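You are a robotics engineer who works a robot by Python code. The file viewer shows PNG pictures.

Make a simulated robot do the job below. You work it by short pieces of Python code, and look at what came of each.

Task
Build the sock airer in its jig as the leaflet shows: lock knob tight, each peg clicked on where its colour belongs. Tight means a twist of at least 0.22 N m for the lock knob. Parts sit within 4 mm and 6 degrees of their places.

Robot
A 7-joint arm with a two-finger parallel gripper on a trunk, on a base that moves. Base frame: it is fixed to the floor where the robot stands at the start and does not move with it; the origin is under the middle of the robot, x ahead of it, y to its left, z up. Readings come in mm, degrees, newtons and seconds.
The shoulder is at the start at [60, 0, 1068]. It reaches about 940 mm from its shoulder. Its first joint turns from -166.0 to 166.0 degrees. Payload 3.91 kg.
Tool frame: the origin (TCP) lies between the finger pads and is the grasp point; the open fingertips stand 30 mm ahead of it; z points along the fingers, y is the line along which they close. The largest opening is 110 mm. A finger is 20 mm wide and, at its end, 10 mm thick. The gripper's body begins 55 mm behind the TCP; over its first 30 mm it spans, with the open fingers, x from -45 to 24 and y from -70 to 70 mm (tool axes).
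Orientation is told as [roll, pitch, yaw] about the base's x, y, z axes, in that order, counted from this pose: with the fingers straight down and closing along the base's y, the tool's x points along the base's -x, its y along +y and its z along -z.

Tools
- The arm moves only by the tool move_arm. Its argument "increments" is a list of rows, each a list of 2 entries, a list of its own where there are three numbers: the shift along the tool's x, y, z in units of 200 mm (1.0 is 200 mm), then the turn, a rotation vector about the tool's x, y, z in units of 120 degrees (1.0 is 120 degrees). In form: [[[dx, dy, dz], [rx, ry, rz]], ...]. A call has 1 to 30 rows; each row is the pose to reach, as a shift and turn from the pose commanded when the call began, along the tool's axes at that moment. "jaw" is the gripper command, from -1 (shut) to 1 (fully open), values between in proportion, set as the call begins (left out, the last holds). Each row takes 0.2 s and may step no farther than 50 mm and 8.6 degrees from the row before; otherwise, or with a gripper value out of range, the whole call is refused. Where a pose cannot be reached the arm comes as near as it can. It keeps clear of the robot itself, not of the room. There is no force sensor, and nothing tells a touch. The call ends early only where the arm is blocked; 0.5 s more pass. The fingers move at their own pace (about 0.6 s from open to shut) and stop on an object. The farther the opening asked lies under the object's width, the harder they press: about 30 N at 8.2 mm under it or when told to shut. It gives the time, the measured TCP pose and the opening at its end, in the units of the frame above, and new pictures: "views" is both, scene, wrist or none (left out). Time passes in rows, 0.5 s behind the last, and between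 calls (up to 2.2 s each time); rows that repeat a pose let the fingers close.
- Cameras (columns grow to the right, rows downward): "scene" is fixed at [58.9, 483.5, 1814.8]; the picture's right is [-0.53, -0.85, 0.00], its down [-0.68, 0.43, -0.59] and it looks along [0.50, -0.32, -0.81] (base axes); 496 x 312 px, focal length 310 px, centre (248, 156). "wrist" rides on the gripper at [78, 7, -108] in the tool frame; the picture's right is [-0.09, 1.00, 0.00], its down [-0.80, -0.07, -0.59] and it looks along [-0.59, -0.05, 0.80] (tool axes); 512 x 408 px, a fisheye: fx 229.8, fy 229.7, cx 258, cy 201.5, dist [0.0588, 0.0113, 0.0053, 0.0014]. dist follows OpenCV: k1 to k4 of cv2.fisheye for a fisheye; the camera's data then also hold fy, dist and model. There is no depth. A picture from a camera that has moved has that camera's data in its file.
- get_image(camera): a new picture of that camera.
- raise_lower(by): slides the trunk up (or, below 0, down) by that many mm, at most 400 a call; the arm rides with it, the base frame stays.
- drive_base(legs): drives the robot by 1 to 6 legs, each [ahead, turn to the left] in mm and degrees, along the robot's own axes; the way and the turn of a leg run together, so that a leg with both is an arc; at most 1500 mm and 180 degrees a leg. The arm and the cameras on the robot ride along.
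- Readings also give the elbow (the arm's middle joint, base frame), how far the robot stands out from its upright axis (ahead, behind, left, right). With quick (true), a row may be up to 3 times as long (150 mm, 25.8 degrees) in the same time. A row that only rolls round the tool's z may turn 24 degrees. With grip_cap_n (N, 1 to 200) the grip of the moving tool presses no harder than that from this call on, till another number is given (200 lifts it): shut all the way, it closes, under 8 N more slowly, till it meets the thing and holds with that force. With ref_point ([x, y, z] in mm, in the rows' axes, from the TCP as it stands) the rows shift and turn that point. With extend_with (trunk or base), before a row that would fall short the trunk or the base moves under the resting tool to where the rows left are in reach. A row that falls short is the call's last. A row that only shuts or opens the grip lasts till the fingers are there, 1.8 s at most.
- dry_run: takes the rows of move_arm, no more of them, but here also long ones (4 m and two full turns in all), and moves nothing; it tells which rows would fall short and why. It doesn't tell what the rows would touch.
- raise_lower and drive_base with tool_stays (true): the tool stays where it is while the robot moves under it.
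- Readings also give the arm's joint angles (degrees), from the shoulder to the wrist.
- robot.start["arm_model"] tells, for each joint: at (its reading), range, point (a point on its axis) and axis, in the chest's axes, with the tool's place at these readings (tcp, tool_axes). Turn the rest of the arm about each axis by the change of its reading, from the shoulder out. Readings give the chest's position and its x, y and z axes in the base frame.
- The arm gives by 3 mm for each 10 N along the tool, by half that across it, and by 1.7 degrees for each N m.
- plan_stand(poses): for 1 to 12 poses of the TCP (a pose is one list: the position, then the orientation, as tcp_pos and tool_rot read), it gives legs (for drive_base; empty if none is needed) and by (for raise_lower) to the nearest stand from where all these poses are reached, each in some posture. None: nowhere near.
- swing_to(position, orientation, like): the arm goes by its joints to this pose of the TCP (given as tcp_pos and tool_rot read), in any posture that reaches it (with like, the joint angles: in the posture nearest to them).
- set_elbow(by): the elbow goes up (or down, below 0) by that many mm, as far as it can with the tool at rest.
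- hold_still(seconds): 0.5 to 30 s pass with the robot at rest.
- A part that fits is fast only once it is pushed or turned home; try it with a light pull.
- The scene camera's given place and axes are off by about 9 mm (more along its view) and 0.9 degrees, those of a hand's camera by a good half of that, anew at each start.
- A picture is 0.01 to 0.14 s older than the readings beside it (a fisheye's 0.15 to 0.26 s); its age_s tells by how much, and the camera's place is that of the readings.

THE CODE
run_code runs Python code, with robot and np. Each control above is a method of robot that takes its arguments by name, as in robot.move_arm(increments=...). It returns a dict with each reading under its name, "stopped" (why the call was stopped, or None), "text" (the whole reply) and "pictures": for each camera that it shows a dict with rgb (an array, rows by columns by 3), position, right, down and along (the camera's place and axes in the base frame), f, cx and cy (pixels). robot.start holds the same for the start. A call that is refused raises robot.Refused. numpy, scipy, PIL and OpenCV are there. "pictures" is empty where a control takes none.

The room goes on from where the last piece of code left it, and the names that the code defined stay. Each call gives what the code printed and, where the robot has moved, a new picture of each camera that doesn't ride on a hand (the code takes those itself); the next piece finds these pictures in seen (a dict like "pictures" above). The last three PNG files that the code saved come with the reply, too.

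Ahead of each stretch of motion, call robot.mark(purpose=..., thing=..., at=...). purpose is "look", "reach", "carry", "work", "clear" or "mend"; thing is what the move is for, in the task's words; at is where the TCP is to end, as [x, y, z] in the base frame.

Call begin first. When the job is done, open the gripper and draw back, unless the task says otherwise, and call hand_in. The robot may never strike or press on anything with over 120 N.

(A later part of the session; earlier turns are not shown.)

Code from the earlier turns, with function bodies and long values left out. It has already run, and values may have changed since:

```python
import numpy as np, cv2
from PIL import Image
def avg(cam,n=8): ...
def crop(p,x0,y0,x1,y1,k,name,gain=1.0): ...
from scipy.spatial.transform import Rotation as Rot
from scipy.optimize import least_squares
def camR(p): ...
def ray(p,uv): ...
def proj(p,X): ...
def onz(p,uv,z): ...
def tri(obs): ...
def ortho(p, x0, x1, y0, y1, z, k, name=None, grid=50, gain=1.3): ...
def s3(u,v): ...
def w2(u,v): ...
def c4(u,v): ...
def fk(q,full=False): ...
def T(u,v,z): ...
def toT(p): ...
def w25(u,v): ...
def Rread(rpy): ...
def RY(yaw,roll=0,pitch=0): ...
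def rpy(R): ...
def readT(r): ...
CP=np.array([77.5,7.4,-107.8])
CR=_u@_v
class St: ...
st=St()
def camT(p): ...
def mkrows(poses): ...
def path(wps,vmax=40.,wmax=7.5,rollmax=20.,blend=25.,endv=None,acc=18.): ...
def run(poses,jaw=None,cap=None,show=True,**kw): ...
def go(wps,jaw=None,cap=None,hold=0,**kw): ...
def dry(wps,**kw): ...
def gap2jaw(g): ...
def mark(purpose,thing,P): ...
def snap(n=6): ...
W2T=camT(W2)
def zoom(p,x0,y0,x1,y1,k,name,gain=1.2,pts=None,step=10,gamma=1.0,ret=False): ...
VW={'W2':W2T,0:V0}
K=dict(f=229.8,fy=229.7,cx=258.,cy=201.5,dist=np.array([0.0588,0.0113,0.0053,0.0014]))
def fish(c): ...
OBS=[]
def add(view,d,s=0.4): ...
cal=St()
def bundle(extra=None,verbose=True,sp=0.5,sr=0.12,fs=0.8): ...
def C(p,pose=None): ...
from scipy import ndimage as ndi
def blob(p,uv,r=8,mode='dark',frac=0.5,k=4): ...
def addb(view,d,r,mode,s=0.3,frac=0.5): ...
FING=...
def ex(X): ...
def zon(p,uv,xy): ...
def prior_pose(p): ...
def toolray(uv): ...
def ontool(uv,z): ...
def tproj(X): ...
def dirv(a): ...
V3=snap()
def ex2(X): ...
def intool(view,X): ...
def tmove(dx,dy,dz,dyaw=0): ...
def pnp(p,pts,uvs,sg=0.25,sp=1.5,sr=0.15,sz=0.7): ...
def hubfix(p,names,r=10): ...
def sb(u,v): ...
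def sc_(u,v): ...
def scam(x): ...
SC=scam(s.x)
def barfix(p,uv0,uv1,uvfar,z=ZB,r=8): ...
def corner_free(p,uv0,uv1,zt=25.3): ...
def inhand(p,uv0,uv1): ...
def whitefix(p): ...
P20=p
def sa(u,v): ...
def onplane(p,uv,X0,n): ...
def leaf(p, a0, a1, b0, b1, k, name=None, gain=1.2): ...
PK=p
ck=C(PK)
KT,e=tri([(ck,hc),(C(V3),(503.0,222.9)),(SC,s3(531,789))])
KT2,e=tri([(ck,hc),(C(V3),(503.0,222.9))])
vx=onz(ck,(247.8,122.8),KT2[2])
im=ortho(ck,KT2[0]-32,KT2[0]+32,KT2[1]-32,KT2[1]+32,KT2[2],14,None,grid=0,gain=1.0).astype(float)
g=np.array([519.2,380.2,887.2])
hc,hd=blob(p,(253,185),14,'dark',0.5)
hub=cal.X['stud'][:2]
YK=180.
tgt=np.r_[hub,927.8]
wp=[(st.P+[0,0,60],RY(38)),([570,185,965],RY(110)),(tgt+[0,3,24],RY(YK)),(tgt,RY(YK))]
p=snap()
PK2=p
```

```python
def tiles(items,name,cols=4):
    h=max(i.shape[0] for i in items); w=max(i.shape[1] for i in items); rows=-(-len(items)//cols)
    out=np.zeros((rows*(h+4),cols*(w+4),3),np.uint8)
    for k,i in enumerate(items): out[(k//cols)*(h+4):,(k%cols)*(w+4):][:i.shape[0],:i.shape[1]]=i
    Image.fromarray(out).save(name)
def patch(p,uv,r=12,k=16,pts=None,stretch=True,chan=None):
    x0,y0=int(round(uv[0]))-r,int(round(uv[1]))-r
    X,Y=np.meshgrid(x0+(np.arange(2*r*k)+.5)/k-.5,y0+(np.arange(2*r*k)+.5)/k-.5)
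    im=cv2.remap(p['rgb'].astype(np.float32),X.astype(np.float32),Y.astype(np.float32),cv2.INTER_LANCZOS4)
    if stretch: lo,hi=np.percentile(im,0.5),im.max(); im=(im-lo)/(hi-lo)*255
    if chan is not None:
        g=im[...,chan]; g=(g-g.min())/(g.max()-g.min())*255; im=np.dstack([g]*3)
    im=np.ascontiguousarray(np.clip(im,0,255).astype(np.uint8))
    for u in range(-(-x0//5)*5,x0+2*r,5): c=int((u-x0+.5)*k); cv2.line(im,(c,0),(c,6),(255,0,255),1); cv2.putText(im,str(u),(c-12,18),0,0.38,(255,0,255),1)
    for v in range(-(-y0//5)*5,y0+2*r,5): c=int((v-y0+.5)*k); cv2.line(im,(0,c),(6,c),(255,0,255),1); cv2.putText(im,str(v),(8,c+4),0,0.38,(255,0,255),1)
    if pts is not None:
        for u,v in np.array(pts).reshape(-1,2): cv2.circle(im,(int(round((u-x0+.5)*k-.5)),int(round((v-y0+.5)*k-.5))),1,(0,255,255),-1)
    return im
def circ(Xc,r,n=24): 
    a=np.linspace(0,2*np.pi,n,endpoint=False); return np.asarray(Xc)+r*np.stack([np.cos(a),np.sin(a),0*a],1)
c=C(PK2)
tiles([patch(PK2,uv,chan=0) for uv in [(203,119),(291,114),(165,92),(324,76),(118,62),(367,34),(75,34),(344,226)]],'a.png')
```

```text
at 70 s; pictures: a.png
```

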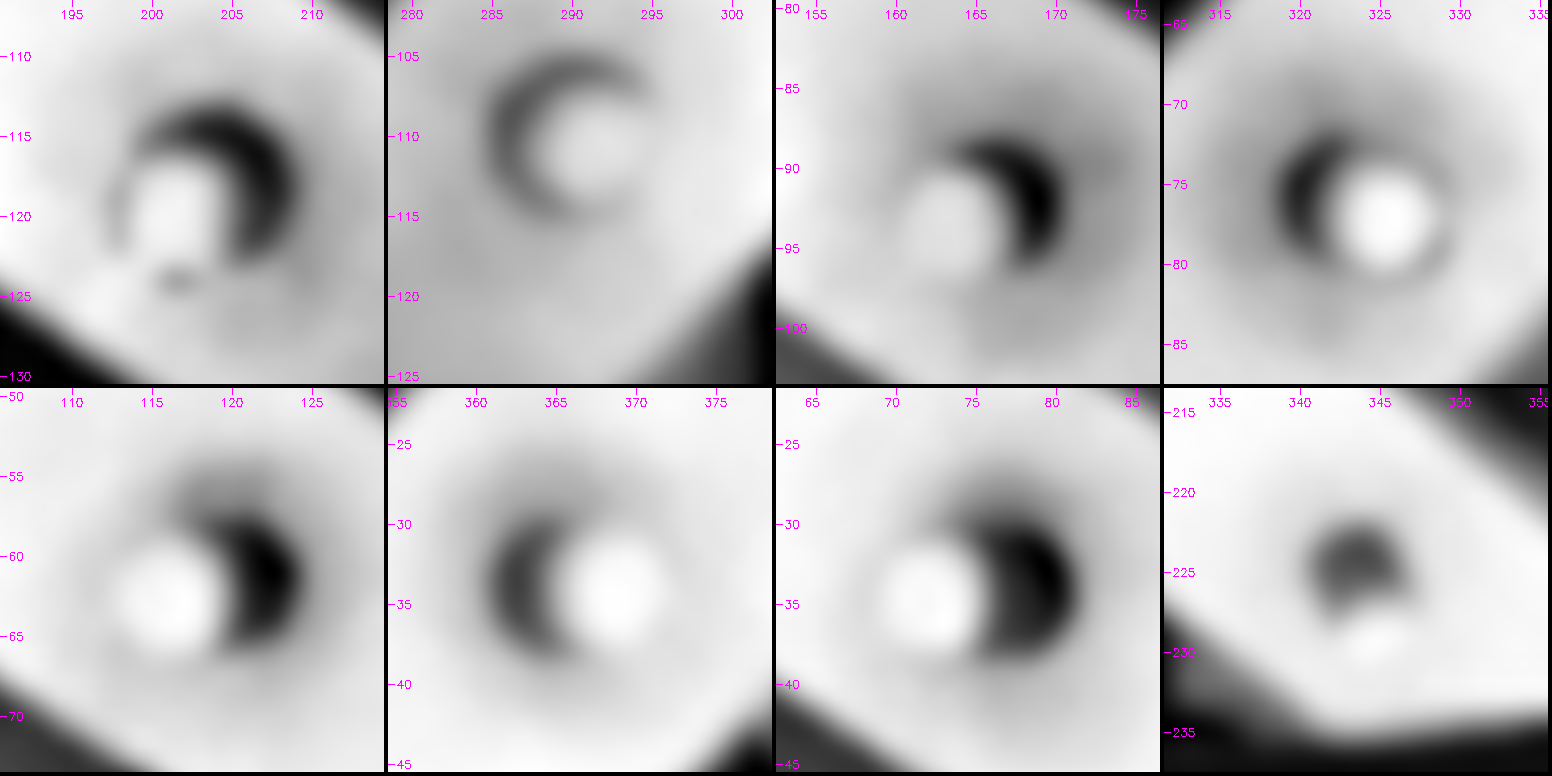

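```python
V11,V15=st.views[11],st.views[15]
tiles([patch(V15,uv,chan=0) for uv in [(370,17),(430,25),(478,36)]]+[patch(V11,uv,chan=0) for uv in [(112,53),(63,71),(26,87)]]+
      [patch(P20,uv,chan=0) for uv in [(371,24),(430,32),(477,42),(111,49),(62,66),(26,82)]],'a.png')
```

```text
at 70 s; pictures: a.png
```

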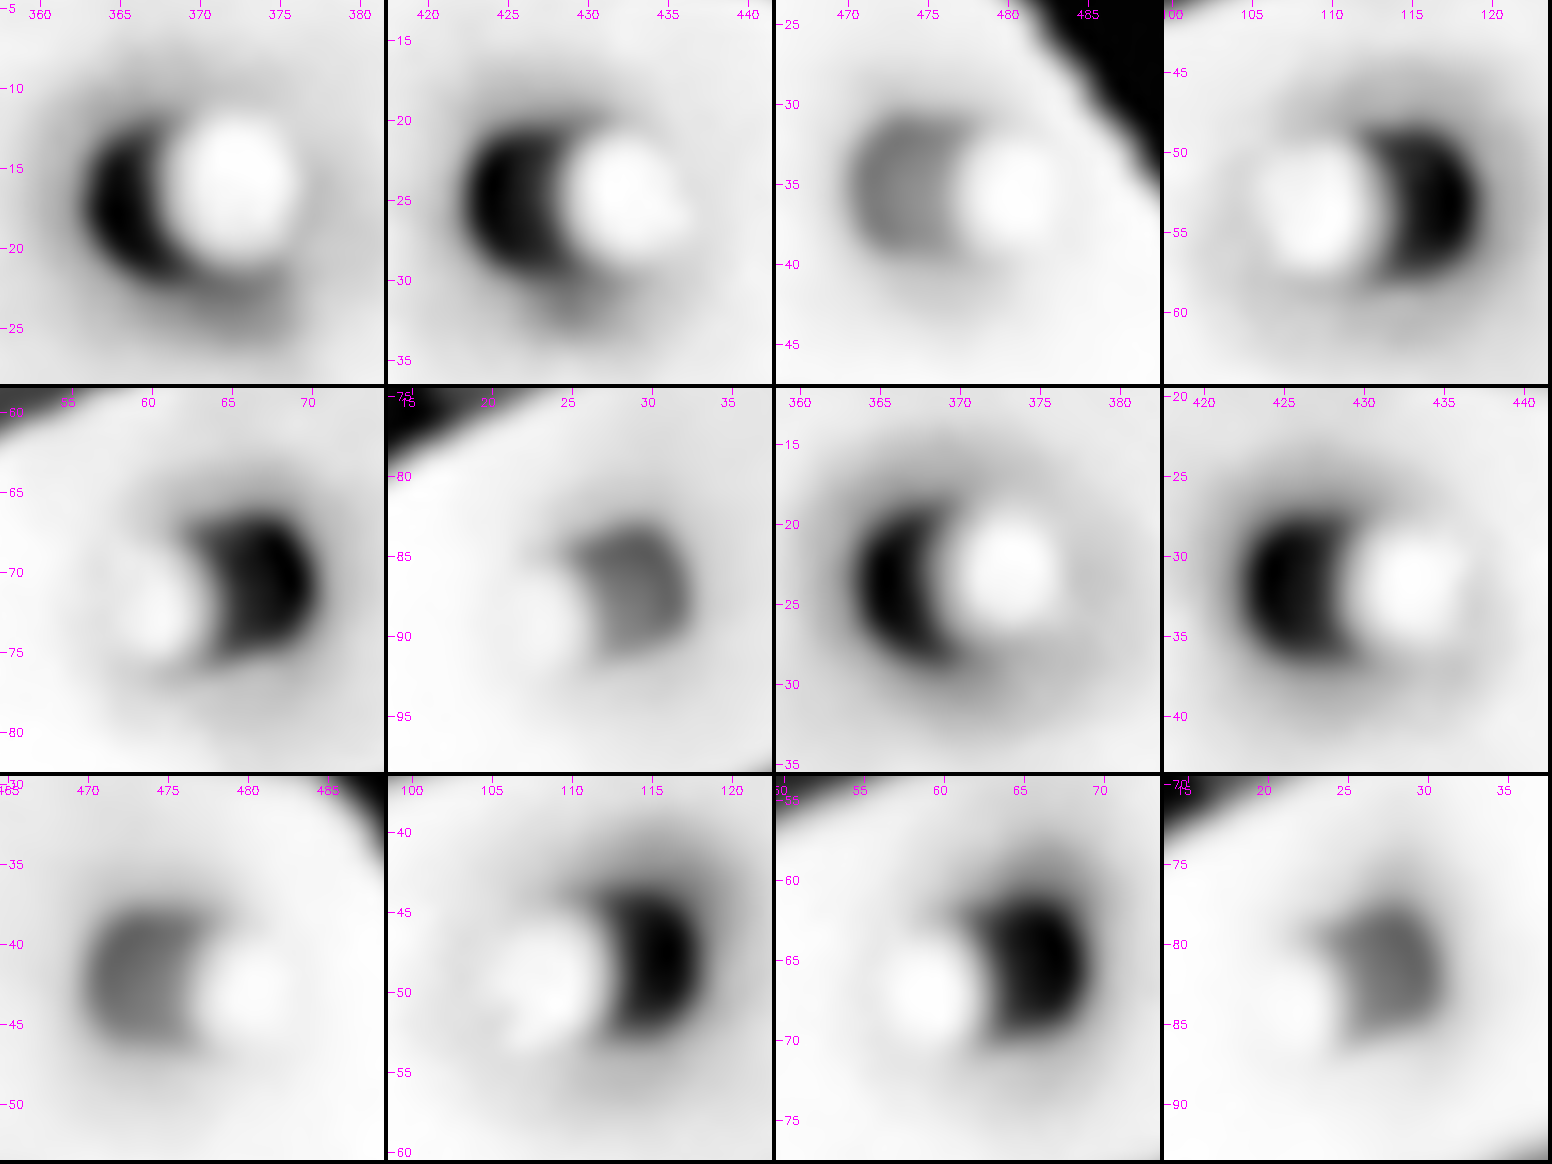

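```python
add(15,dict(wF0=(372.0,16.1),wF1=(432.3,24.8),wF2=(480.1,35.6)),0.35)
add(11,dict(wF0=(108.8,53.6),wF1=(60.1,72.2),wF2=(23.0,89.0)),0.35)
add(20,dict(oF0=(372.7,23.2),oF1=(432.8,32.1),oF2=(479.8,42.7)),0.35)
VW[24]=PK2
add(24,dict(wFo=(201.3,119.8),oFo=(291.4,110.7),wF0=(163.2,93.7),wF1=(116.0,62.8),wF2=(72.0,34.7),oF0=(325.5,77.0),oF1=(368.7,34.3)),0.35)
def ex3(X):
    o=ex2(X); ns=[n for n in X if len(n)==3 and n[1] in 'NF' and n[2] in '0123']
    m=np.mean([X[n][2] for n in ns]); o.extend([(X[n][2]-m)/0.2 for n in ns]); return o
bundle(ex3,False)
hub=cal.X['stud'][:2]
for n in ('stud','wFo','oFo','wF0','wF1','wF2','oF0','oF1'):
    d=cal.X[n][:2]-hub; print(n,cal.X[n],np.linalg.norm(d).round(2),np.degrees(np.arctan2(d[1],d[0])).round(2))
print(intool(24,cal.X['stud']),cal.pose[24][0]-PK2['cmd'][0])
hc2,hd=blob(PK2,(251,180),14,'dark',0.5); print(hc2,ontool(hc,18))
```

```text
mount [-6.    2.53  8.13 -0.09 -0.3  -0.31] sd [0.38 0.27 0.45 0.09 0.14 0.09] rms 0.17995198619270336 fing 0.724425825785207
stud [617.08   6.65 885.65] 0.0 0.0
wFo [647.28  37.35 876.33] 43.06 45.48
oFo [647.82 -23.51 876.31] 43.06 -44.46
wF0 [669.25  59.76 877.03] 74.45 45.51
wF1 [696.9   88.45 877.06] 114.29 45.7
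wF2 [724.76 117.2  877.03] 154.32 45.76
oF0 [669.65 -46.12 877.  ] 74.48 -45.11
oF1 [697.86 -74.17 877.1 ] 114.26 -45.02
[ 0.26 -0.86 43.18] [-0.32 -0.66  1.04]
[250.43 180.52] [ 0.13  0.21 18.  ]
at 70 s; pictures: none, as the robot has not moved
```

```python
mark('work','lock knob',np.r_[hub,908])
a0=tmove(0.1,-1.1,-3.5)
run([a0,(a0[0]+[0,0,-3],a0[1]),(a0[0]+[0,0,-6],a0[1])])
p=snap(); PK3=p
print(blob(p,(251,180),14,'dark',0.5))
zoom(p,150,60,360,250,6,'b.png',1.2,pts=[proj(C(p),cal.X[n]) for n in ('oNo','stud','wNo','oFo','wFo','wF0','oF0')])
```

```text
t71.3 n3 cmd [617.1    7.62 918.3 ] [  0.   0. 180.] err [-0.97  0.96  0.5 ] [-0.1 -0.1 -0.1] gap 37.6 q [4.3, 33.6, 35.1, 114.6, -29.5, 40.7, -130.8] trunk 97.0
view 25 cam-implied err [0.7  0.63 1.23] [ 0.   -0.12 -0.01]
(array([250.44, 182.13]), np.float64(11.202395843209588))
at 71 s; pictures: scene, b.png
```

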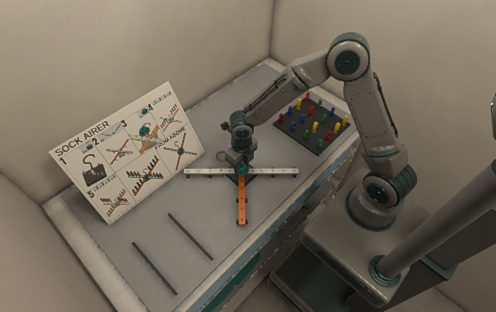

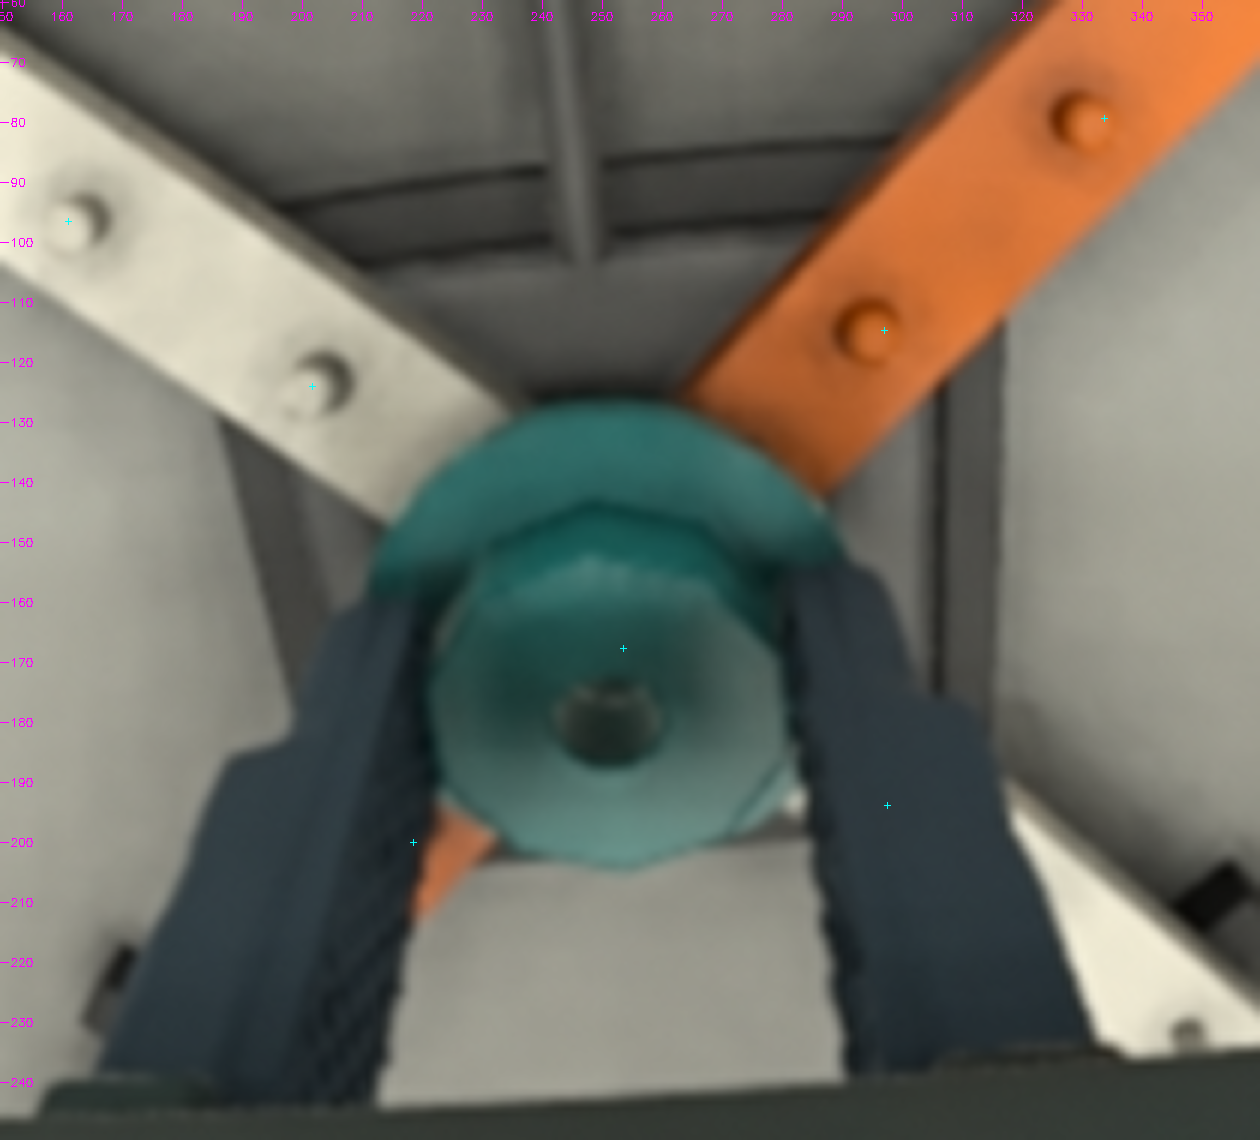

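```python
ARM=['wF','oN','wN','oF']; ZM=849.3
M=dict(hx=617.08,hy=6.65,a=45.5,r1=115.,r2=195.,sl=20.,sw=5.8,zs=861.7,zm=ZM,jh=48.3,zj=856.5,zt=870.,bw=10.,re=210.,
       da0=0.2,da1=0.,da2=0.,da3=0.3,do0=0.,do1=0.,do2=0.,do3=0.)
def rot2(a): c,s=np.cos(np.radians(a)),np.sin(np.radians(a)); return np.array([[c,-s],[s,c]])
def armframe(M,k):
    a=M['a']+90*k; h=np.array([M['hx'],M['hy']]); o=h+rot2(a)@np.array([32.5,M['do%d'%k]]); aa=a+M['da%d'%k]
    return o-dirv(aa)*32.5,aa
def boxes(M,present=(0,1,2,3)):
    B=[]; h=np.array([M['hx'],M['hy']])
    for k in range(4):
        for r in (M['r1'],M['r2']): B.append(('sup',h+dirv(M['a']+90*k)*r,np.array([M['sw'],M['sl']]),M['a']+90*k,M['zm'],M['zs']))
    B.append(('jig',h,np.array([M['jh'],M['jh']]),M['a']-45,M['zm'],M['zj']))
    for k in range(4):
        o,aa=armframe(M,k); B.append(('bar' if k in present else 'none',o+dirv(aa)*(12+M['re'])/2,np.array([(M['re']-12)/2,M['bw']]),aa,M['zt']-8,M['zt']))
    return B
def edgept(b,side,t,top):
    _,c,hs,a,z0,z1=b; n=np.array([[1,0],[0,1],[-1,0],[0,-1]])[side]; tt=np.stack([-n[:,1],n[:,0]],1)
    loc=n*hs+tt*hs*t[:,None]; xy=c+loc@rot2(a).T
    return np.c_[xy,np.where(top,z1,z0)]
def hitbox(o,D,c,hs,a,z0,z1,R=None):
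    Rz=np.eye(3); Rz[:2,:2]=rot2(a); cc=np.r_[c,(z0+z1)/2]; h=np.r_[hs,(z1-z0)/2]
    ol=(o-cc)@Rz; d=D@Rz; d=np.where(np.abs(d)<1e-9,1e-9,d)
    t1=(-h-ol)/d; t2=(h-ol)/d; tn=np.minimum(t1,t2).max(-1); tf=np.maximum(t1,t2).min(-1)
    return np.where((tn<tf)&(tf>0),tn,np.inf)
def unfish(uv):
    x=(uv[...,0]-K['cx'])/K['f']; y=(uv[...,1]-K['cy'])/K['fy']; td=np.maximum(np.hypot(x,y),1e-9); t=td.copy(); k=K['dist']
    for i in range(8): t-=(t*(1+k[0]*t**2+k[1]*t**4+k[2]*t**6+k[3]*t**8)-td)/(1+3*k[0]*t**2+5*k[1]*t**4+7*k[2]*t**6+9*k[3]*t**8)
    return np.stack([np.sin(t)*x/td,np.sin(t)*y/td,np.cos(t)],-1)
world=St(); world.occ=[]  # extra occluders (c,hs,a,z0,z1)
def toolmask(p,uv):
    Dt=unfish(uv)@cal.CR.T; g=p['gap']/2; bad=np.zeros(uv.shape[:-1],bool)
    L=[((0,g+8),(11,9.5),0,-56,31),((0,-g-8),(11,9.5),0,-56,31),((-10,0),(36,56),0,-97,-53)]+p.get('held',[])
    for c,hs,a,z0,z1 in L: bad|=np.isfinite(hitbox(cal.CP,Dt,np.array(c,float),np.array(hs,float),a,z0,z1))
    bad|=(np.hypot(uv[...,0]-258,uv[...,1]-201.5)>276)|(uv[...,0]<2)|(uv[...,0]>509)|(uv[...,1]<2)|(uv[...,1]>300)
    return bad
def findedges(p,pose,M,rng=3.0,B=None):
    P,R=pose; o=P+R@cal.CP; RC=R@cal.CR
    if B is None: B=boxes(M,p.get('present',(0,1,2,3)))
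    if 'sp' not in p: p['sp']=[ndi.spline_filter(p['rgb'][...,0].astype(float),3),ndi.spline_filter(p['rgb'].mean(2).astype(float),3)]
    out=[]
    for bi,b in enumerate(B):
        if b[0]=='none': continue
        for side in range(4):
            n=rot2(b[3])@np.array([[1,0],[0,1],[-1,0],[0,-1]])[side]; hl=b[2][1-side%2]; hn=b[2][side%2]
            ns=max(int((2*hl-4)/2.5),2); t=np.linspace(-(hl-2.5),hl-2.5,ns)/hl
            vis=(o[:2]-(b[1]+n*hn))@n>0; top=(b[0]=='bar') or not vis
            sd=np.full(ns,side); tp=np.full(ns,top)
            Xe=edgept(b,sd,t,tp); X2=edgept(b,sd,t+0.01,tp)
            uv=fish((Xe-o)@RC); tg=fish((X2-o)@RC)-uv; tg/=np.linalg.norm(tg,axis=1)[:,None]; nn=np.c_[-tg[:,1],tg[:,0]]
            outw=fish((Xe+np.r_[n,0]*0.5-o)@RC)-uv; nn*=np.sign((nn*outw).sum(1))[:,None]
            s=np.arange(-rng-1.5,rng+1.51,0.25); Q=uv[:,None]+s[None,:,None]*nn[:,None]
            Qc=uv[:,None]+np.array([-1,-.5,0,.5,1])[None,:,None]*(rng+2)*nn[:,None]
            bad=toolmask(p,Qc).any(1); D=unfish(Qc)@RC.T
            for bj,c in enumerate(B):
                if bj!=bi and c[0]!='none' and (c[0]=='bar' or b[0]!='bar'): bad|=np.isfinite(hitbox(o,D,*c[1:])).any(1)
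            for c in p.get('occ',[]): bad|=np.isfinite(hitbox(o,D,*c)).any(1)
            I=ndi.map_coordinates(p['sp'][0 if b[0]=='bar' else 1],[Q[...,1],Q[...,0]],order=3,prefilter=False,mode='nearest')
            G=np.gradient(I,0.25,axis=1)*(-1 if b[0]=='bar' else 1); G=ndi.gaussian_filter1d(G,1.5,axis=1)
            for i in np.where(~bad)[0]:
                j=6+np.argmax(G[i,6:-6]); 
                if j<=6 or j>=len(s)-7 or G[i,j]<(5 if b[0]=='bar' else 7): continue
                dj=0.5*(G[i,j-1]-G[i,j+1])/(G[i,j-1]-2*G[i,j]+G[i,j+1]); e=s[j]+dj*0.25
                out.append((bi,side,t[i],top,*(uv[i]+e*nn[i]),*nn[i],e))
    return np.array(out,float).reshape(-1,9)
def edgeX(E,B):
    X=np.zeros((len(E),3))
    for bi in np.unique(E[:,0]).astype(int):
        m=E[:,0]==bi; X[m]=edgept(B[bi],E[m,1].astype(int),E[m,2],E[m,3]>0)
    return X
def showedges(p,E,name,k=3,extra=None):
    im=zoom(p,0,0,512,260,k,None,ret=True,step=50)
    for e in E: cv2.circle(im,(int(round((e[4]+.5)*k-.5)),int(round((e[5]+.5)*k-.5))),1,(0,255,255) if abs(e[8])<0.6 else (255,0,255),-1)
    if extra is not None:
        for u,v in extra: cv2.circle(im,(int(round((u+.5)*k-.5)),int(round((v+.5)*k-.5))),1,(0,0,255),-1)
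    Image.fromarray(im).save(name)
heldbar=[((-20,0),(101,11),0,18,34)]; heldknob=[((0,0),(29,29),0,33,39),((0,0),(20,20),0,17,39)]
hookocc=[(np.array([703.,12]),np.array([45.,30]),0,849,865)]
for v,pr,h in [(0,(),[]),(1,(),[]),(3,(),heldbar),(4,(),heldbar),(11,(0,),heldbar),(15,(0,1),heldbar),(20,(0,1,3),heldbar),(24,(0,1,2,3),heldknob),(25,(0,1,2,3),heldknob)]:
    q=st.views[v]; q['present']=pr; q['held']=h; q['occ']=list(hookocc)
E=findedges(PK2,cal.pose[24],M,4); showedges(PK2,E,'a.png'); print(len(E))
E=findedges(P20,cal.pose[20],M,4); showedges(P20,E,'b.png'); print(len(E))
E=findedges(V3,cal.pose[3],M,4); showedges(V3,E,'c.png'); print(len(E))
```

```text
269
309
159
at 71 s; pictures: a.png, b.png, c.png
```

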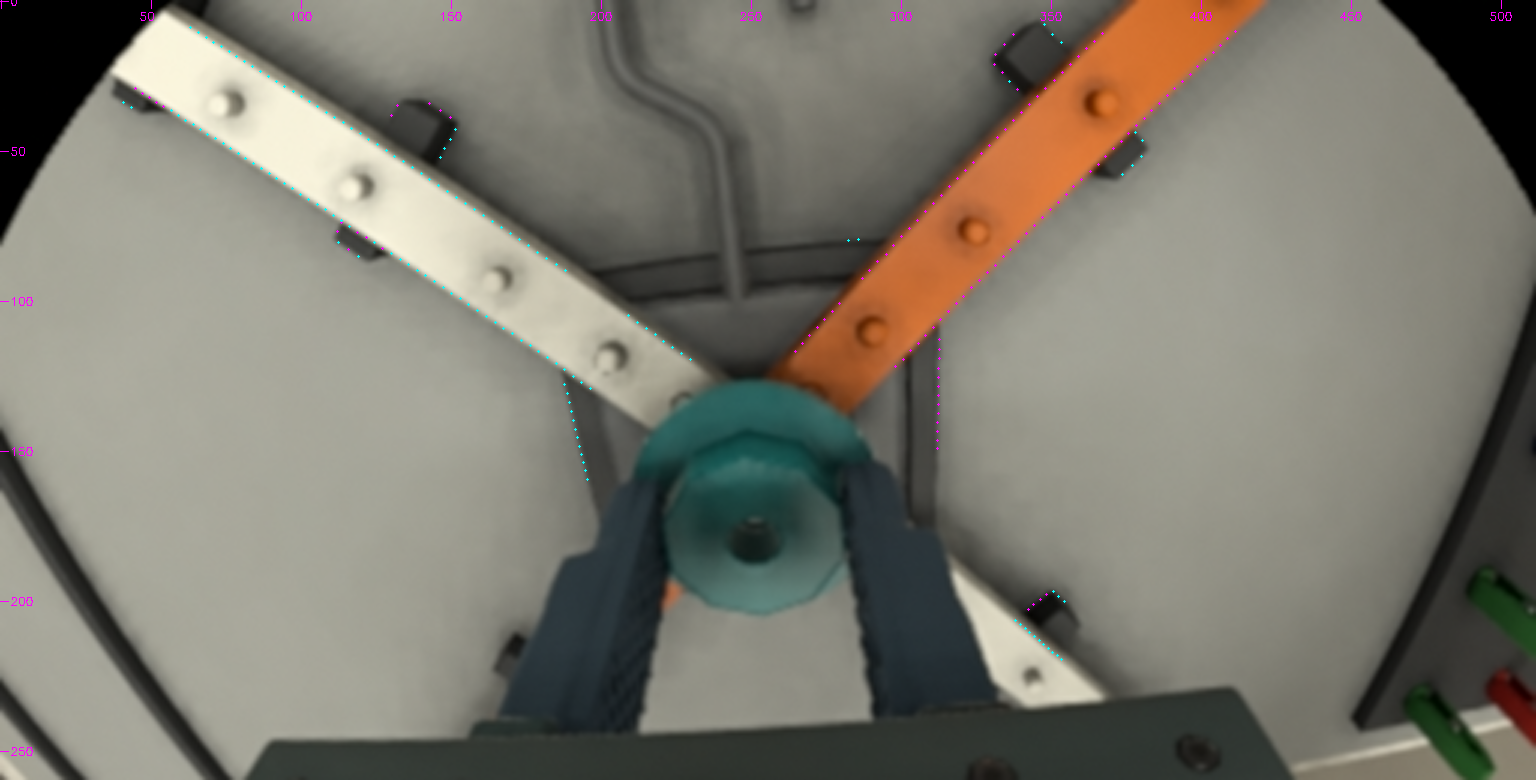

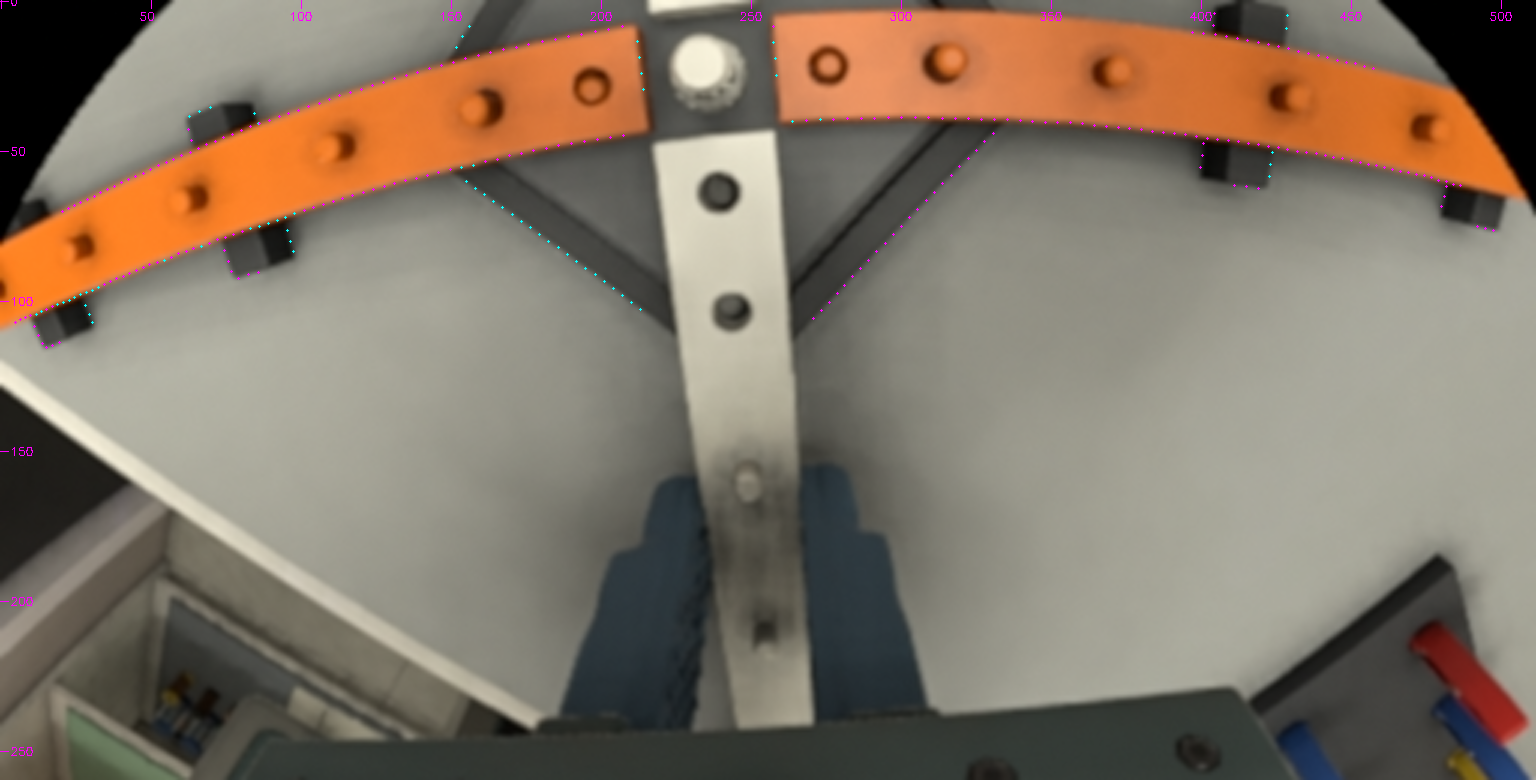

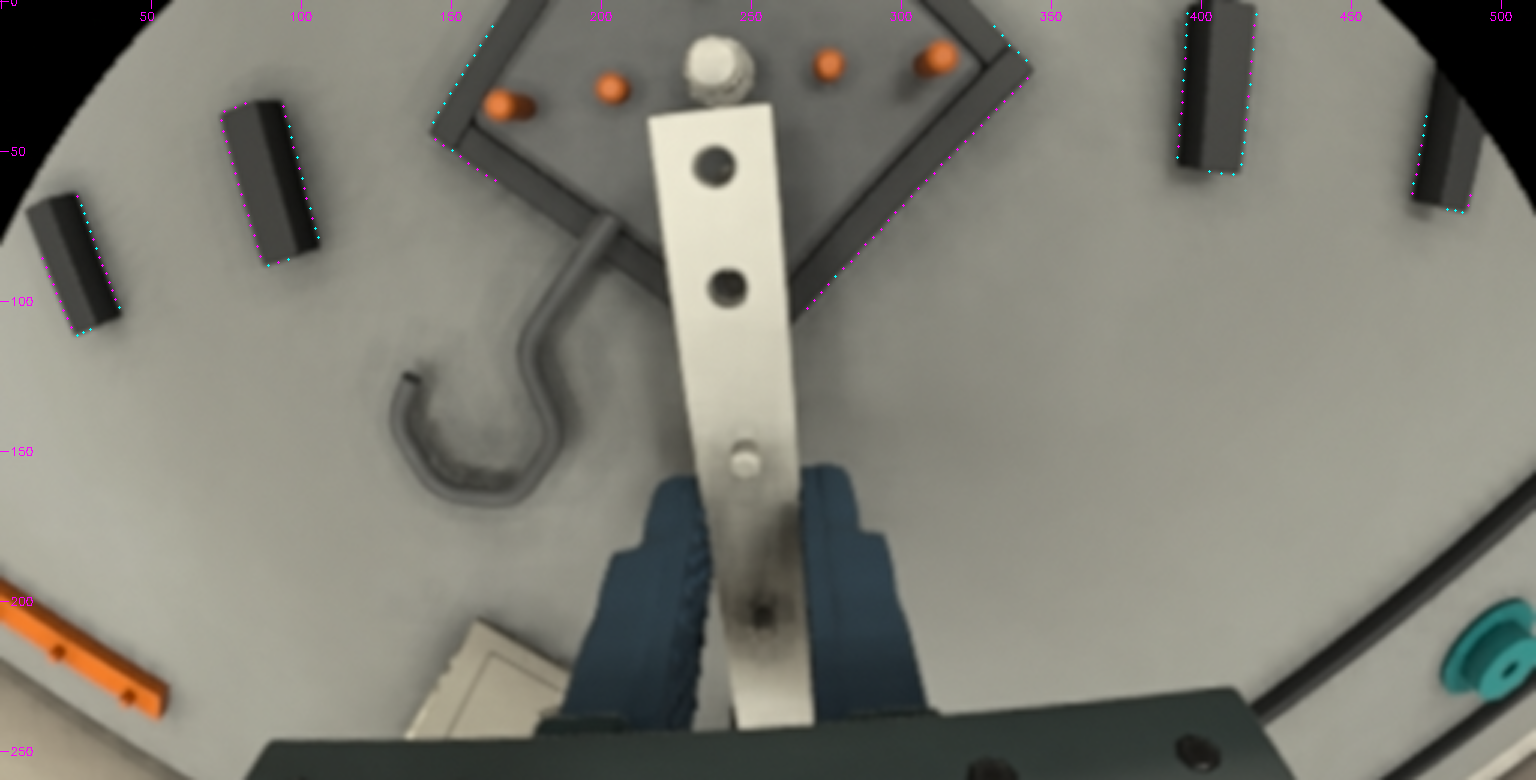

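```python
M.update(ri=22.1,ro=43.06,zi=868.5,zo=876.3,zst=885.65,s0=74.4,ds=40.,zstud=877.0,bwo=10.)
_boxes=boxes
def boxes(M,present=(0,1,2,3)):
    B=_boxes(M,present)
    for k in (1,3):
        b=B[9+k]; B[9+k]=(b[0],b[1],np.array([b[2][0],M['bwo']]),*b[3:])
    return B
def mpoint(M,n):
    h=np.array([M['hx'],M['hy']])
    if n=='stud': return np.r_[h,M['zst']]
    if n[:2] not in ARM: return None
    k=ARM.index(n[:2])
    if n[2]=='i': return np.r_[h+dirv(M['a']+90*k)*M['ri'],M['zi']]
    if n[2]=='o': return np.r_[h+dirv(M['a']+90*k)*M['ro'],M['zo']]
    o,aa=armframe(M,k); return np.r_[o+dirv(aa)*(M['s0']+M.get('dr%d'%k,0)+M['ds']*int(n[2])),M['zstud']]
def joint(vs,free,mount=True,its=2,rng=3.0,se=0.45):
    global M
    for it in range(its):
        views={v:(VW[v] if v in VW else st.views[v]) for v in vs}
        pose0={v:cal.pose.get(v) or prior_pose(views[v]) for v in vs}; pri={v:prior_pose(views[v]) for v in vs}
        Es={v:findedges(views[v],pose0[v],M,rng if it==0 else 2.0) for v in vs}
        ob=[o for o in OBS if o[0] in vs and mpoint(M,o[1]) is not None]
        FX=np.array([f[0] for f in FING],float); FU=np.array([f[1] for f in FING]); nf=len(free)
        x0=np.zeros(6+nf+6*len(vs)); x0[:3]=cal.CP-CP; x0[3:6]=np.degrees(Rot.from_matrix(cal.CR@CR.T).as_rotvec()); m0=x0[:6].copy()
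        for i,v in enumerate(vs): x0[6+nf+6*i:][:6]=np.r_[pose0[v][0]-pri[v][0],np.degrees(Rot.from_matrix(pose0[v][1]@pri[v][1].T).as_rotvec())]
        def un(x):
            cp=CP+x[:3]; cr=Rot.from_rotvec(np.radians(x[3:6])).as_matrix()@CR; m=dict(M)
            for j,n in enumerate(free): m[n]=M[n]+x[6+j]
            d=x[6+nf:].reshape(-1,6); ps={v:(pri[v][0]+d[i,:3],Rot.from_rotvec(np.radians(d[i,3:])).as_matrix()@pri[v][1]) for i,v in enumerate(vs)}
            return cp,cr,m,ps,d
        def res(x,parts=False):
            cp,cr,m,ps,d=un(x); B=boxes(m); ee=[]
            for v in vs:
                E=Es[v]; P,R=ps[v]; ee.append(((fish(((edgeX(E,B)-P)@R-cp)@cr)-E[:,4:6])*E[:,6:8]).sum(1))
            ep=np.array([fish(((mpoint(m,o[1])-ps[o[0]][0])@ps[o[0]][1]-cp)@cr)-o[2:4] for o in ob]).reshape(-1,2)
            if parts: return ee,ep
            return np.concatenate([np.concatenate(ee)/se,ep.ravel()/0.25,(fish((FX-cp)@cr)-FU).ravel()/0.8,x[:3]/6,x[3:6]/.5,(x[:6]-m0)/(1e3 if mount else 1e-3),x[6:6+nf]/3,(d[:,:3]/0.6).ravel(),(d[:,3:]/0.08).ravel()])
        s=least_squares(res,x0,loss='soft_l1',f_scale=1.5,max_nfev=25)
        cal.CP,cal.CR,M,ps,d=un(s.x); cal.pose.update(ps)
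    ee,ep=res(s.x,True); print('mount',s.x[:6],'pts rms',np.sqrt((ep**2).mean()) if len(ep) else None)
    print({n:round(float(M[n]),2) for n in free})
    for i,v in enumerate(vs): print(v,len(ee[i]),'edge mad',np.median(np.abs(ee[i])).round(2),'vs cmd',ps[v][0]-views[v]['cmd'][0],np.degrees(Rot.from_matrix(ps[v][1]@views[v]['cmd'][1].T).as_rotvec()),'vs prior',d[i])
W2T['present']=();W2T['occ']=list(hookocc)
joint([0,1,3,4,11,15,20,24,25],[k for k in M if k not in('re',)],its=3,rng=4)
print(intool(25,mpoint(M,'stud')))
```

```text
mount [-6.17  2.69  7.9  -0.09 -0.19 -0.2 ] pts rms 0.32926109696097894
{'hx': 616.88, 'hy': 6.56, 'a': 45.45, 'r1': 114.94, 'r2': 194.65, 'sl': 19.83, 'sw': 6.0, 'zs': 860.9, 'zm': 850.66, 'jh': 48.56, 'zj': 856.67, 'zt': 870.36, 'bw': 10.09, 'da0': 0.28, 'da1': 0.15, 'da2': 0.29, 'da3': -0.25, 'do0': -0.02, 'do1': -0.55, 'do2': -0.85, 'do3': -0.18, 'ri': 22.06, 'ro': 42.99, 'zi': 868.92, 'zo': 876.78, 'zst': 886.16, 's0': 74.39, 'ds': 39.93, 'zstud': 877.14, 'bwo': 10.07}
0 228 edge mad 0.08 vs cmd [0.52 0.28 1.01] [-0.16  0.11  0.04] vs prior [ 0.24  0.25  0.53  0.01  0.03 -0.04]
1 101 edge mad 0.08 vs cmd [-0.83  0.89 -0.09] [ 0.1  -0.09  0.11] vs prior [-0.46  0.63 -0.68  0.   -0.04  0.01]
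3 163 edge mad 0.08 vs cmd [-1.61 -0.88 -0.35] [ 0.07  0.08 -0.15] vs prior [-1.02 -0.89 -1.11 -0.04  0.09 -0.27]
4 136 edge mad 0.08 vs cmd [-0.25 -0.65  0.86] [0.21 0.02 0.14] vs prior [-0.03 -0.02 -0.23  0.06  0.06 -0.01]
11 252 edge mad 0.09 vs cmd [-0.63 -0.53 -0.99] [ 0.11 -0.11 -0.16] vs prior [-0.14  0.1  -0.76 -0.06  0.02 -0.08]
15 183 edge mad 0.1 vs cmd [0.22 0.26 0.87] [ 0.01 -0.13  0.25] vs prior [ 0.37  0.13  0.69  0.02 -0.01  0.07]
20 327 edge mad 0.17 vs cmd [ 0.32 -0.14  0.55] [0.02 0.15 0.32] vs prior [0.62 0.4  0.17 0.05 0.07 0.51]
24 278 edge mad 0.11 vs cmd [-0.4  -0.4   0.69] [-0.05 -0.1   0.  ] vs prior [-0.54 -0.25  0.63  0.03  0.05  0.04]
25 264 edge mad 0.12 vs cmd [ 0.59 -0.09  0.99] [ 0.01 -0.06 -0.06] vs prior [ 0.87 -0.52  0.38  0.05  0.03 -0.01]
[-0.84  0.97 33.13]
at 71 s; pictures: none, as the robot has not moved
```

```python
def track(p,pose=None,rngs=(4,2.5,2),verbose=True,sp=1.0,sr=0.12):
    pri=prior_pose(p); pose=pose or pri; B=boxes(M,p.get('present',(0,1,2,3)))
    for rng in rngs:
        E=findedges(p,pose,M,rng,B); Xe=edgeX(E,B)
        def un(x): return pri[0]+x[:3],Rot.from_rotvec(np.radians(x[3:])).as_matrix()@pri[1]
        def f(x):
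            P,R=un(x); return np.r_[((tproj((Xe-P)@R)-E[:,4:6])*E[:,6:8]).sum(1)/0.4,x[:3]/sp,x[3:]/sr]
        s=least_squares(f,np.r_[pose[0]-pri[0],np.zeros(3)],loss='soft_l1',f_scale=1.0); pose=un(s.x)
    cal.pose[p['id']]=pose; p['E']=E; sd=np.sqrt(np.diag(np.linalg.inv(s.jac.T@s.jac)))
    p['err']=np.r_[pose[0]-p['cmd'][0],np.degrees(Rot.from_matrix(pose[1]@p['cmd'][1].T).as_rotvec())]
    if verbose: print('track',p['id'],'n',len(E),'mad',np.median(np.abs(s.fun[:-6]*0.4)).round(2),'pos',pose[0],'err',p['err'],'sd',sd[:3])
    return pose
_snap=snap
def snapq(n=4,held=None):
    robot.get_image(camera='wrist')
    p=camT(avg('wrist',n)); p['cmd']=(st.P.copy(),st.R.copy()); p['read']=readT(st.last); p['gap']=st.last['finger_gap']; p['id']=len(st.views); p['rgb']=p['rgb'].astype(np.float32); p['q']=st.last['joint angles']
    st.views.append(p); Rt=camR(p)@CR.T; p['fromcam']=(p['position']-Rt@CP,Rt)
    p['held']=held or []; p['occ']=list(hookocc)+list(world.occ)
    return p
a0=tmove(-0.8,0.6,-2)
run([a0,(a0[0]+[0,0,-2],a0[1])])
p=snapq(held=heldknob); track(p); print(intool(p['id'],mpoint(M,'stud')))
zoom(p,190,115,315,240,6,'b.png',1.5,gamma=0.8,pts=[(248.3,143),(254.5,204.3),(250,126.5)])
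```

```text
t72.1 n2 cmd [616.3    7.02 914.3 ] [  0.   0. 180.] err [-0.33 -0.77 -0.3 ] [-0.1 -0.2 -0. ] gap 37.6 q [4.2, 34.0, 34.8, 114.9, -29.9, 40.1, -130.5] trunk 97.0
track 26 n 258 mad 0.11 pos [616.97   6.65 914.98] err [ 0.67 -0.38  0.68  0.08 -0.03 -0.02] sd [0.08 0.11 0.12]
[-0.1   0.12 28.81]
at 72 s; pictures: scene, b.png
```

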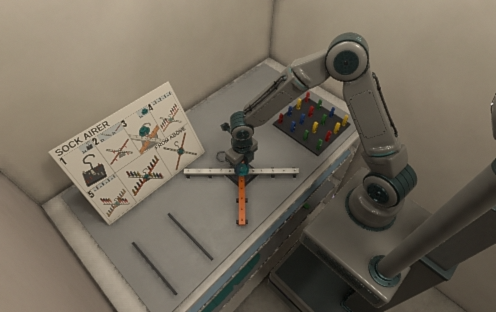

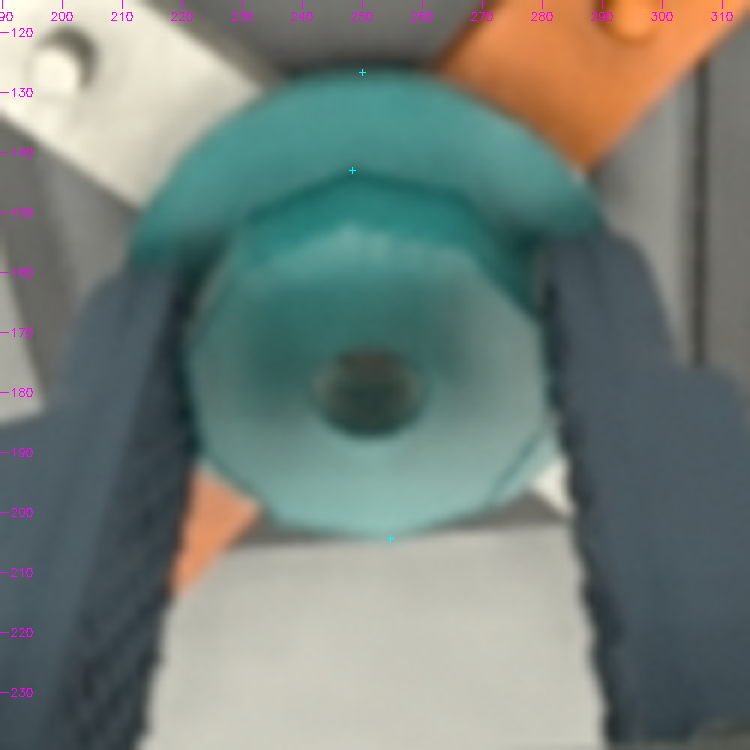

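```python
run([(st.P+[0,0,-2],st.R),(st.P+[0,0,-4],st.R)])
p=snapq(held=heldknob); track(p); print(intool(p['id'],mpoint(M,'stud')))
zoom(p,190,115,315,240,6,'b.png',1.5,gamma=0.8,pts=[(248.3,143),(254.5,204.3),(250,126.5)])
```

```text
t72.6 n2 cmd [616.3    7.02 910.3 ] [  0.   0. 180.] err [-0.52 -0.73  0.5 ] [ 0.  -0.3  0. ] gap 37.6 q [4.1, 34.2, 34.6, 115.0, -30.1, 39.7, -130.4] trunk 97.0
track 27 n 250 mad 0.21 pos [617.     6.26 912.11] err [ 0.7  -0.77  1.81  0.1  -0.26  0.07] sd [0.08 0.11 0.13]
[-0.24 -0.26 25.94]
at 73 s; pictures: scene, b.png
```

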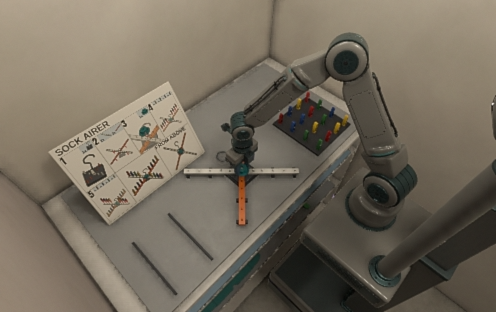

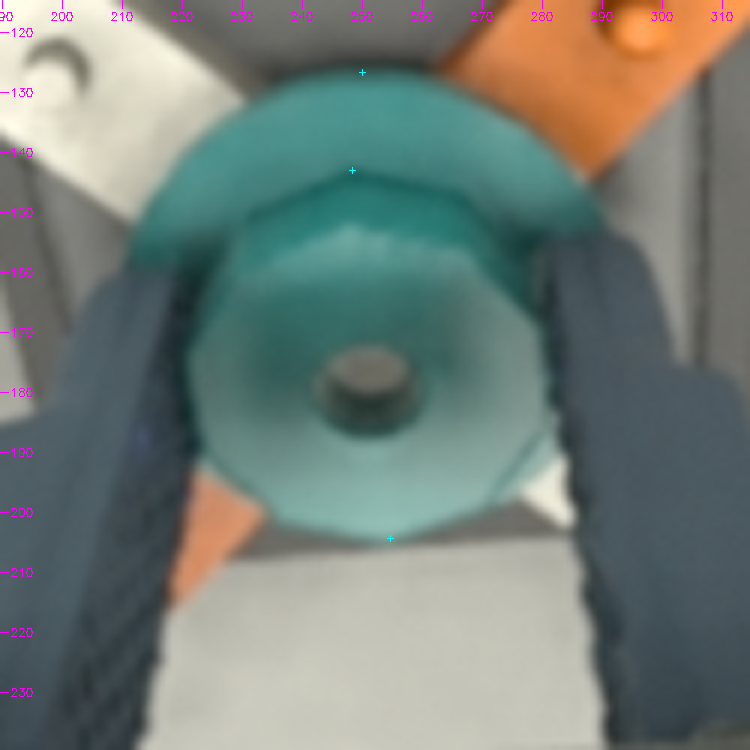

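```python
st.yaw=180.
def turn(deg,dz,step=15.,dxy=(0,0),**kw):
    n=max(int(np.ceil(abs(deg)/step)),1); P0=st.P.copy(); y0=st.yaw
    ps=[(P0+np.array([dxy[0],dxy[1],dz])*(i+1)/n,RY(y0+deg*(i+1)/n)) for i in range(n)]
    r=run(ps,**kw); st.yaw=y0+deg; return r
def knobview(p,name='b.png'):
    tiles([zoom(p,190,115,315,240,6,None,1.5,gamma=0.8,pts=[(248.3,143),(254.5,204.3),(250,126.5)],ret=True),zoom(p,60,0,452,250,2,None,step=0,ret=True)],name,2)
try:
    turn(-90,-1.2,step=15)
except robot.Refused as e:
    print('refused',e); turn(-90,-1.2,step=8.2)
p=snapq(held=heldknob); track(p); print(intool(p['id'],mpoint(M,'stud')))
knobview(p)
```

```text
t74.2 n6 cmd [616.3    7.02 909.1 ] [ 0.  0. 90.] err [-0.65 -0.8   1.3 ] [-0.2 -0.2  0.3] gap 37.6 q [-13.1, 30.2, 12.9, 115.0, -11.3, 36.0, -56.9] trunk 97.0
track 28 n 210 mad 0.1 pos [616.29   5.69 911.92] err [-0.01 -1.34  2.82  0.03 -0.19  2.5 ] sd [0.11 0.1  0.14]
[-0.84 -0.55 25.76]
at 74 s; pictures: scene, b.png
```

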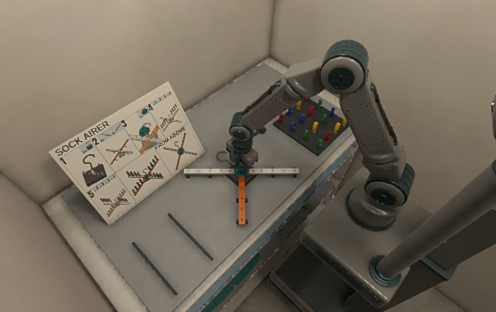

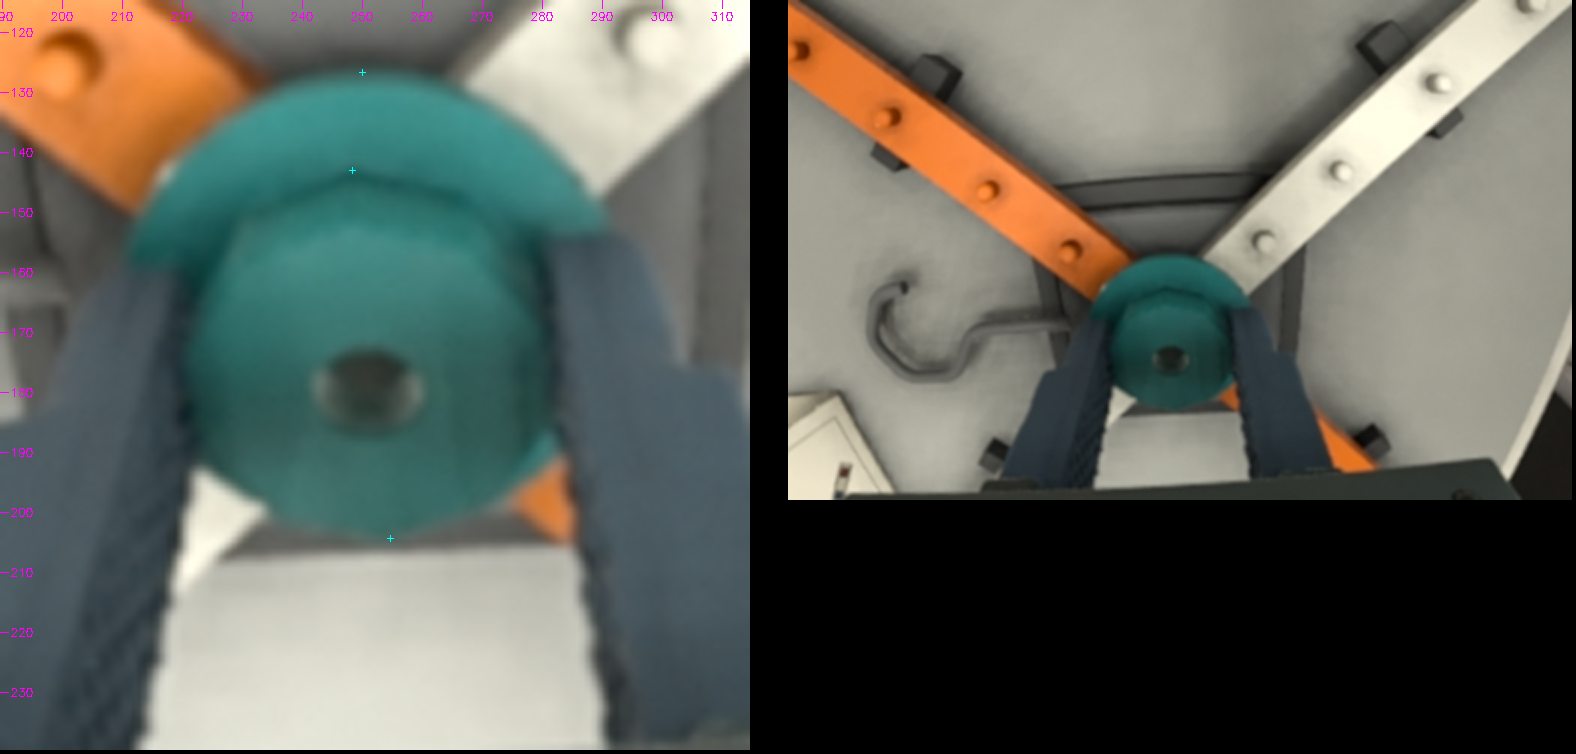

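```python
g=robot.get_image(camera='wrist'); print(g['text'],g['taken'],g['pictures']['wrist']['age_s'])
p=snapq(held=heldknob); track(p); print(intool(p['id'],mpoint(M,'stud')))
print('cam',rpy(p['fromcam'][1]), np.abs(p['rgb']-st.views[-2]['rgb']).mean())
showedges(p,p['E'],'a.png')
```

```text
taken  0.177
track 29 n 245 mad 0.12 pos [616.28   5.38 912.14] err [-0.02 -1.64  3.04  0.28 -0.17  2.59] sd [0.1  0.1  0.16]
[-1.03 -0.58 25.98]
cam [-0.1   0.22 90.36] 4.6315637
at 74 s; pictures: a.png
```

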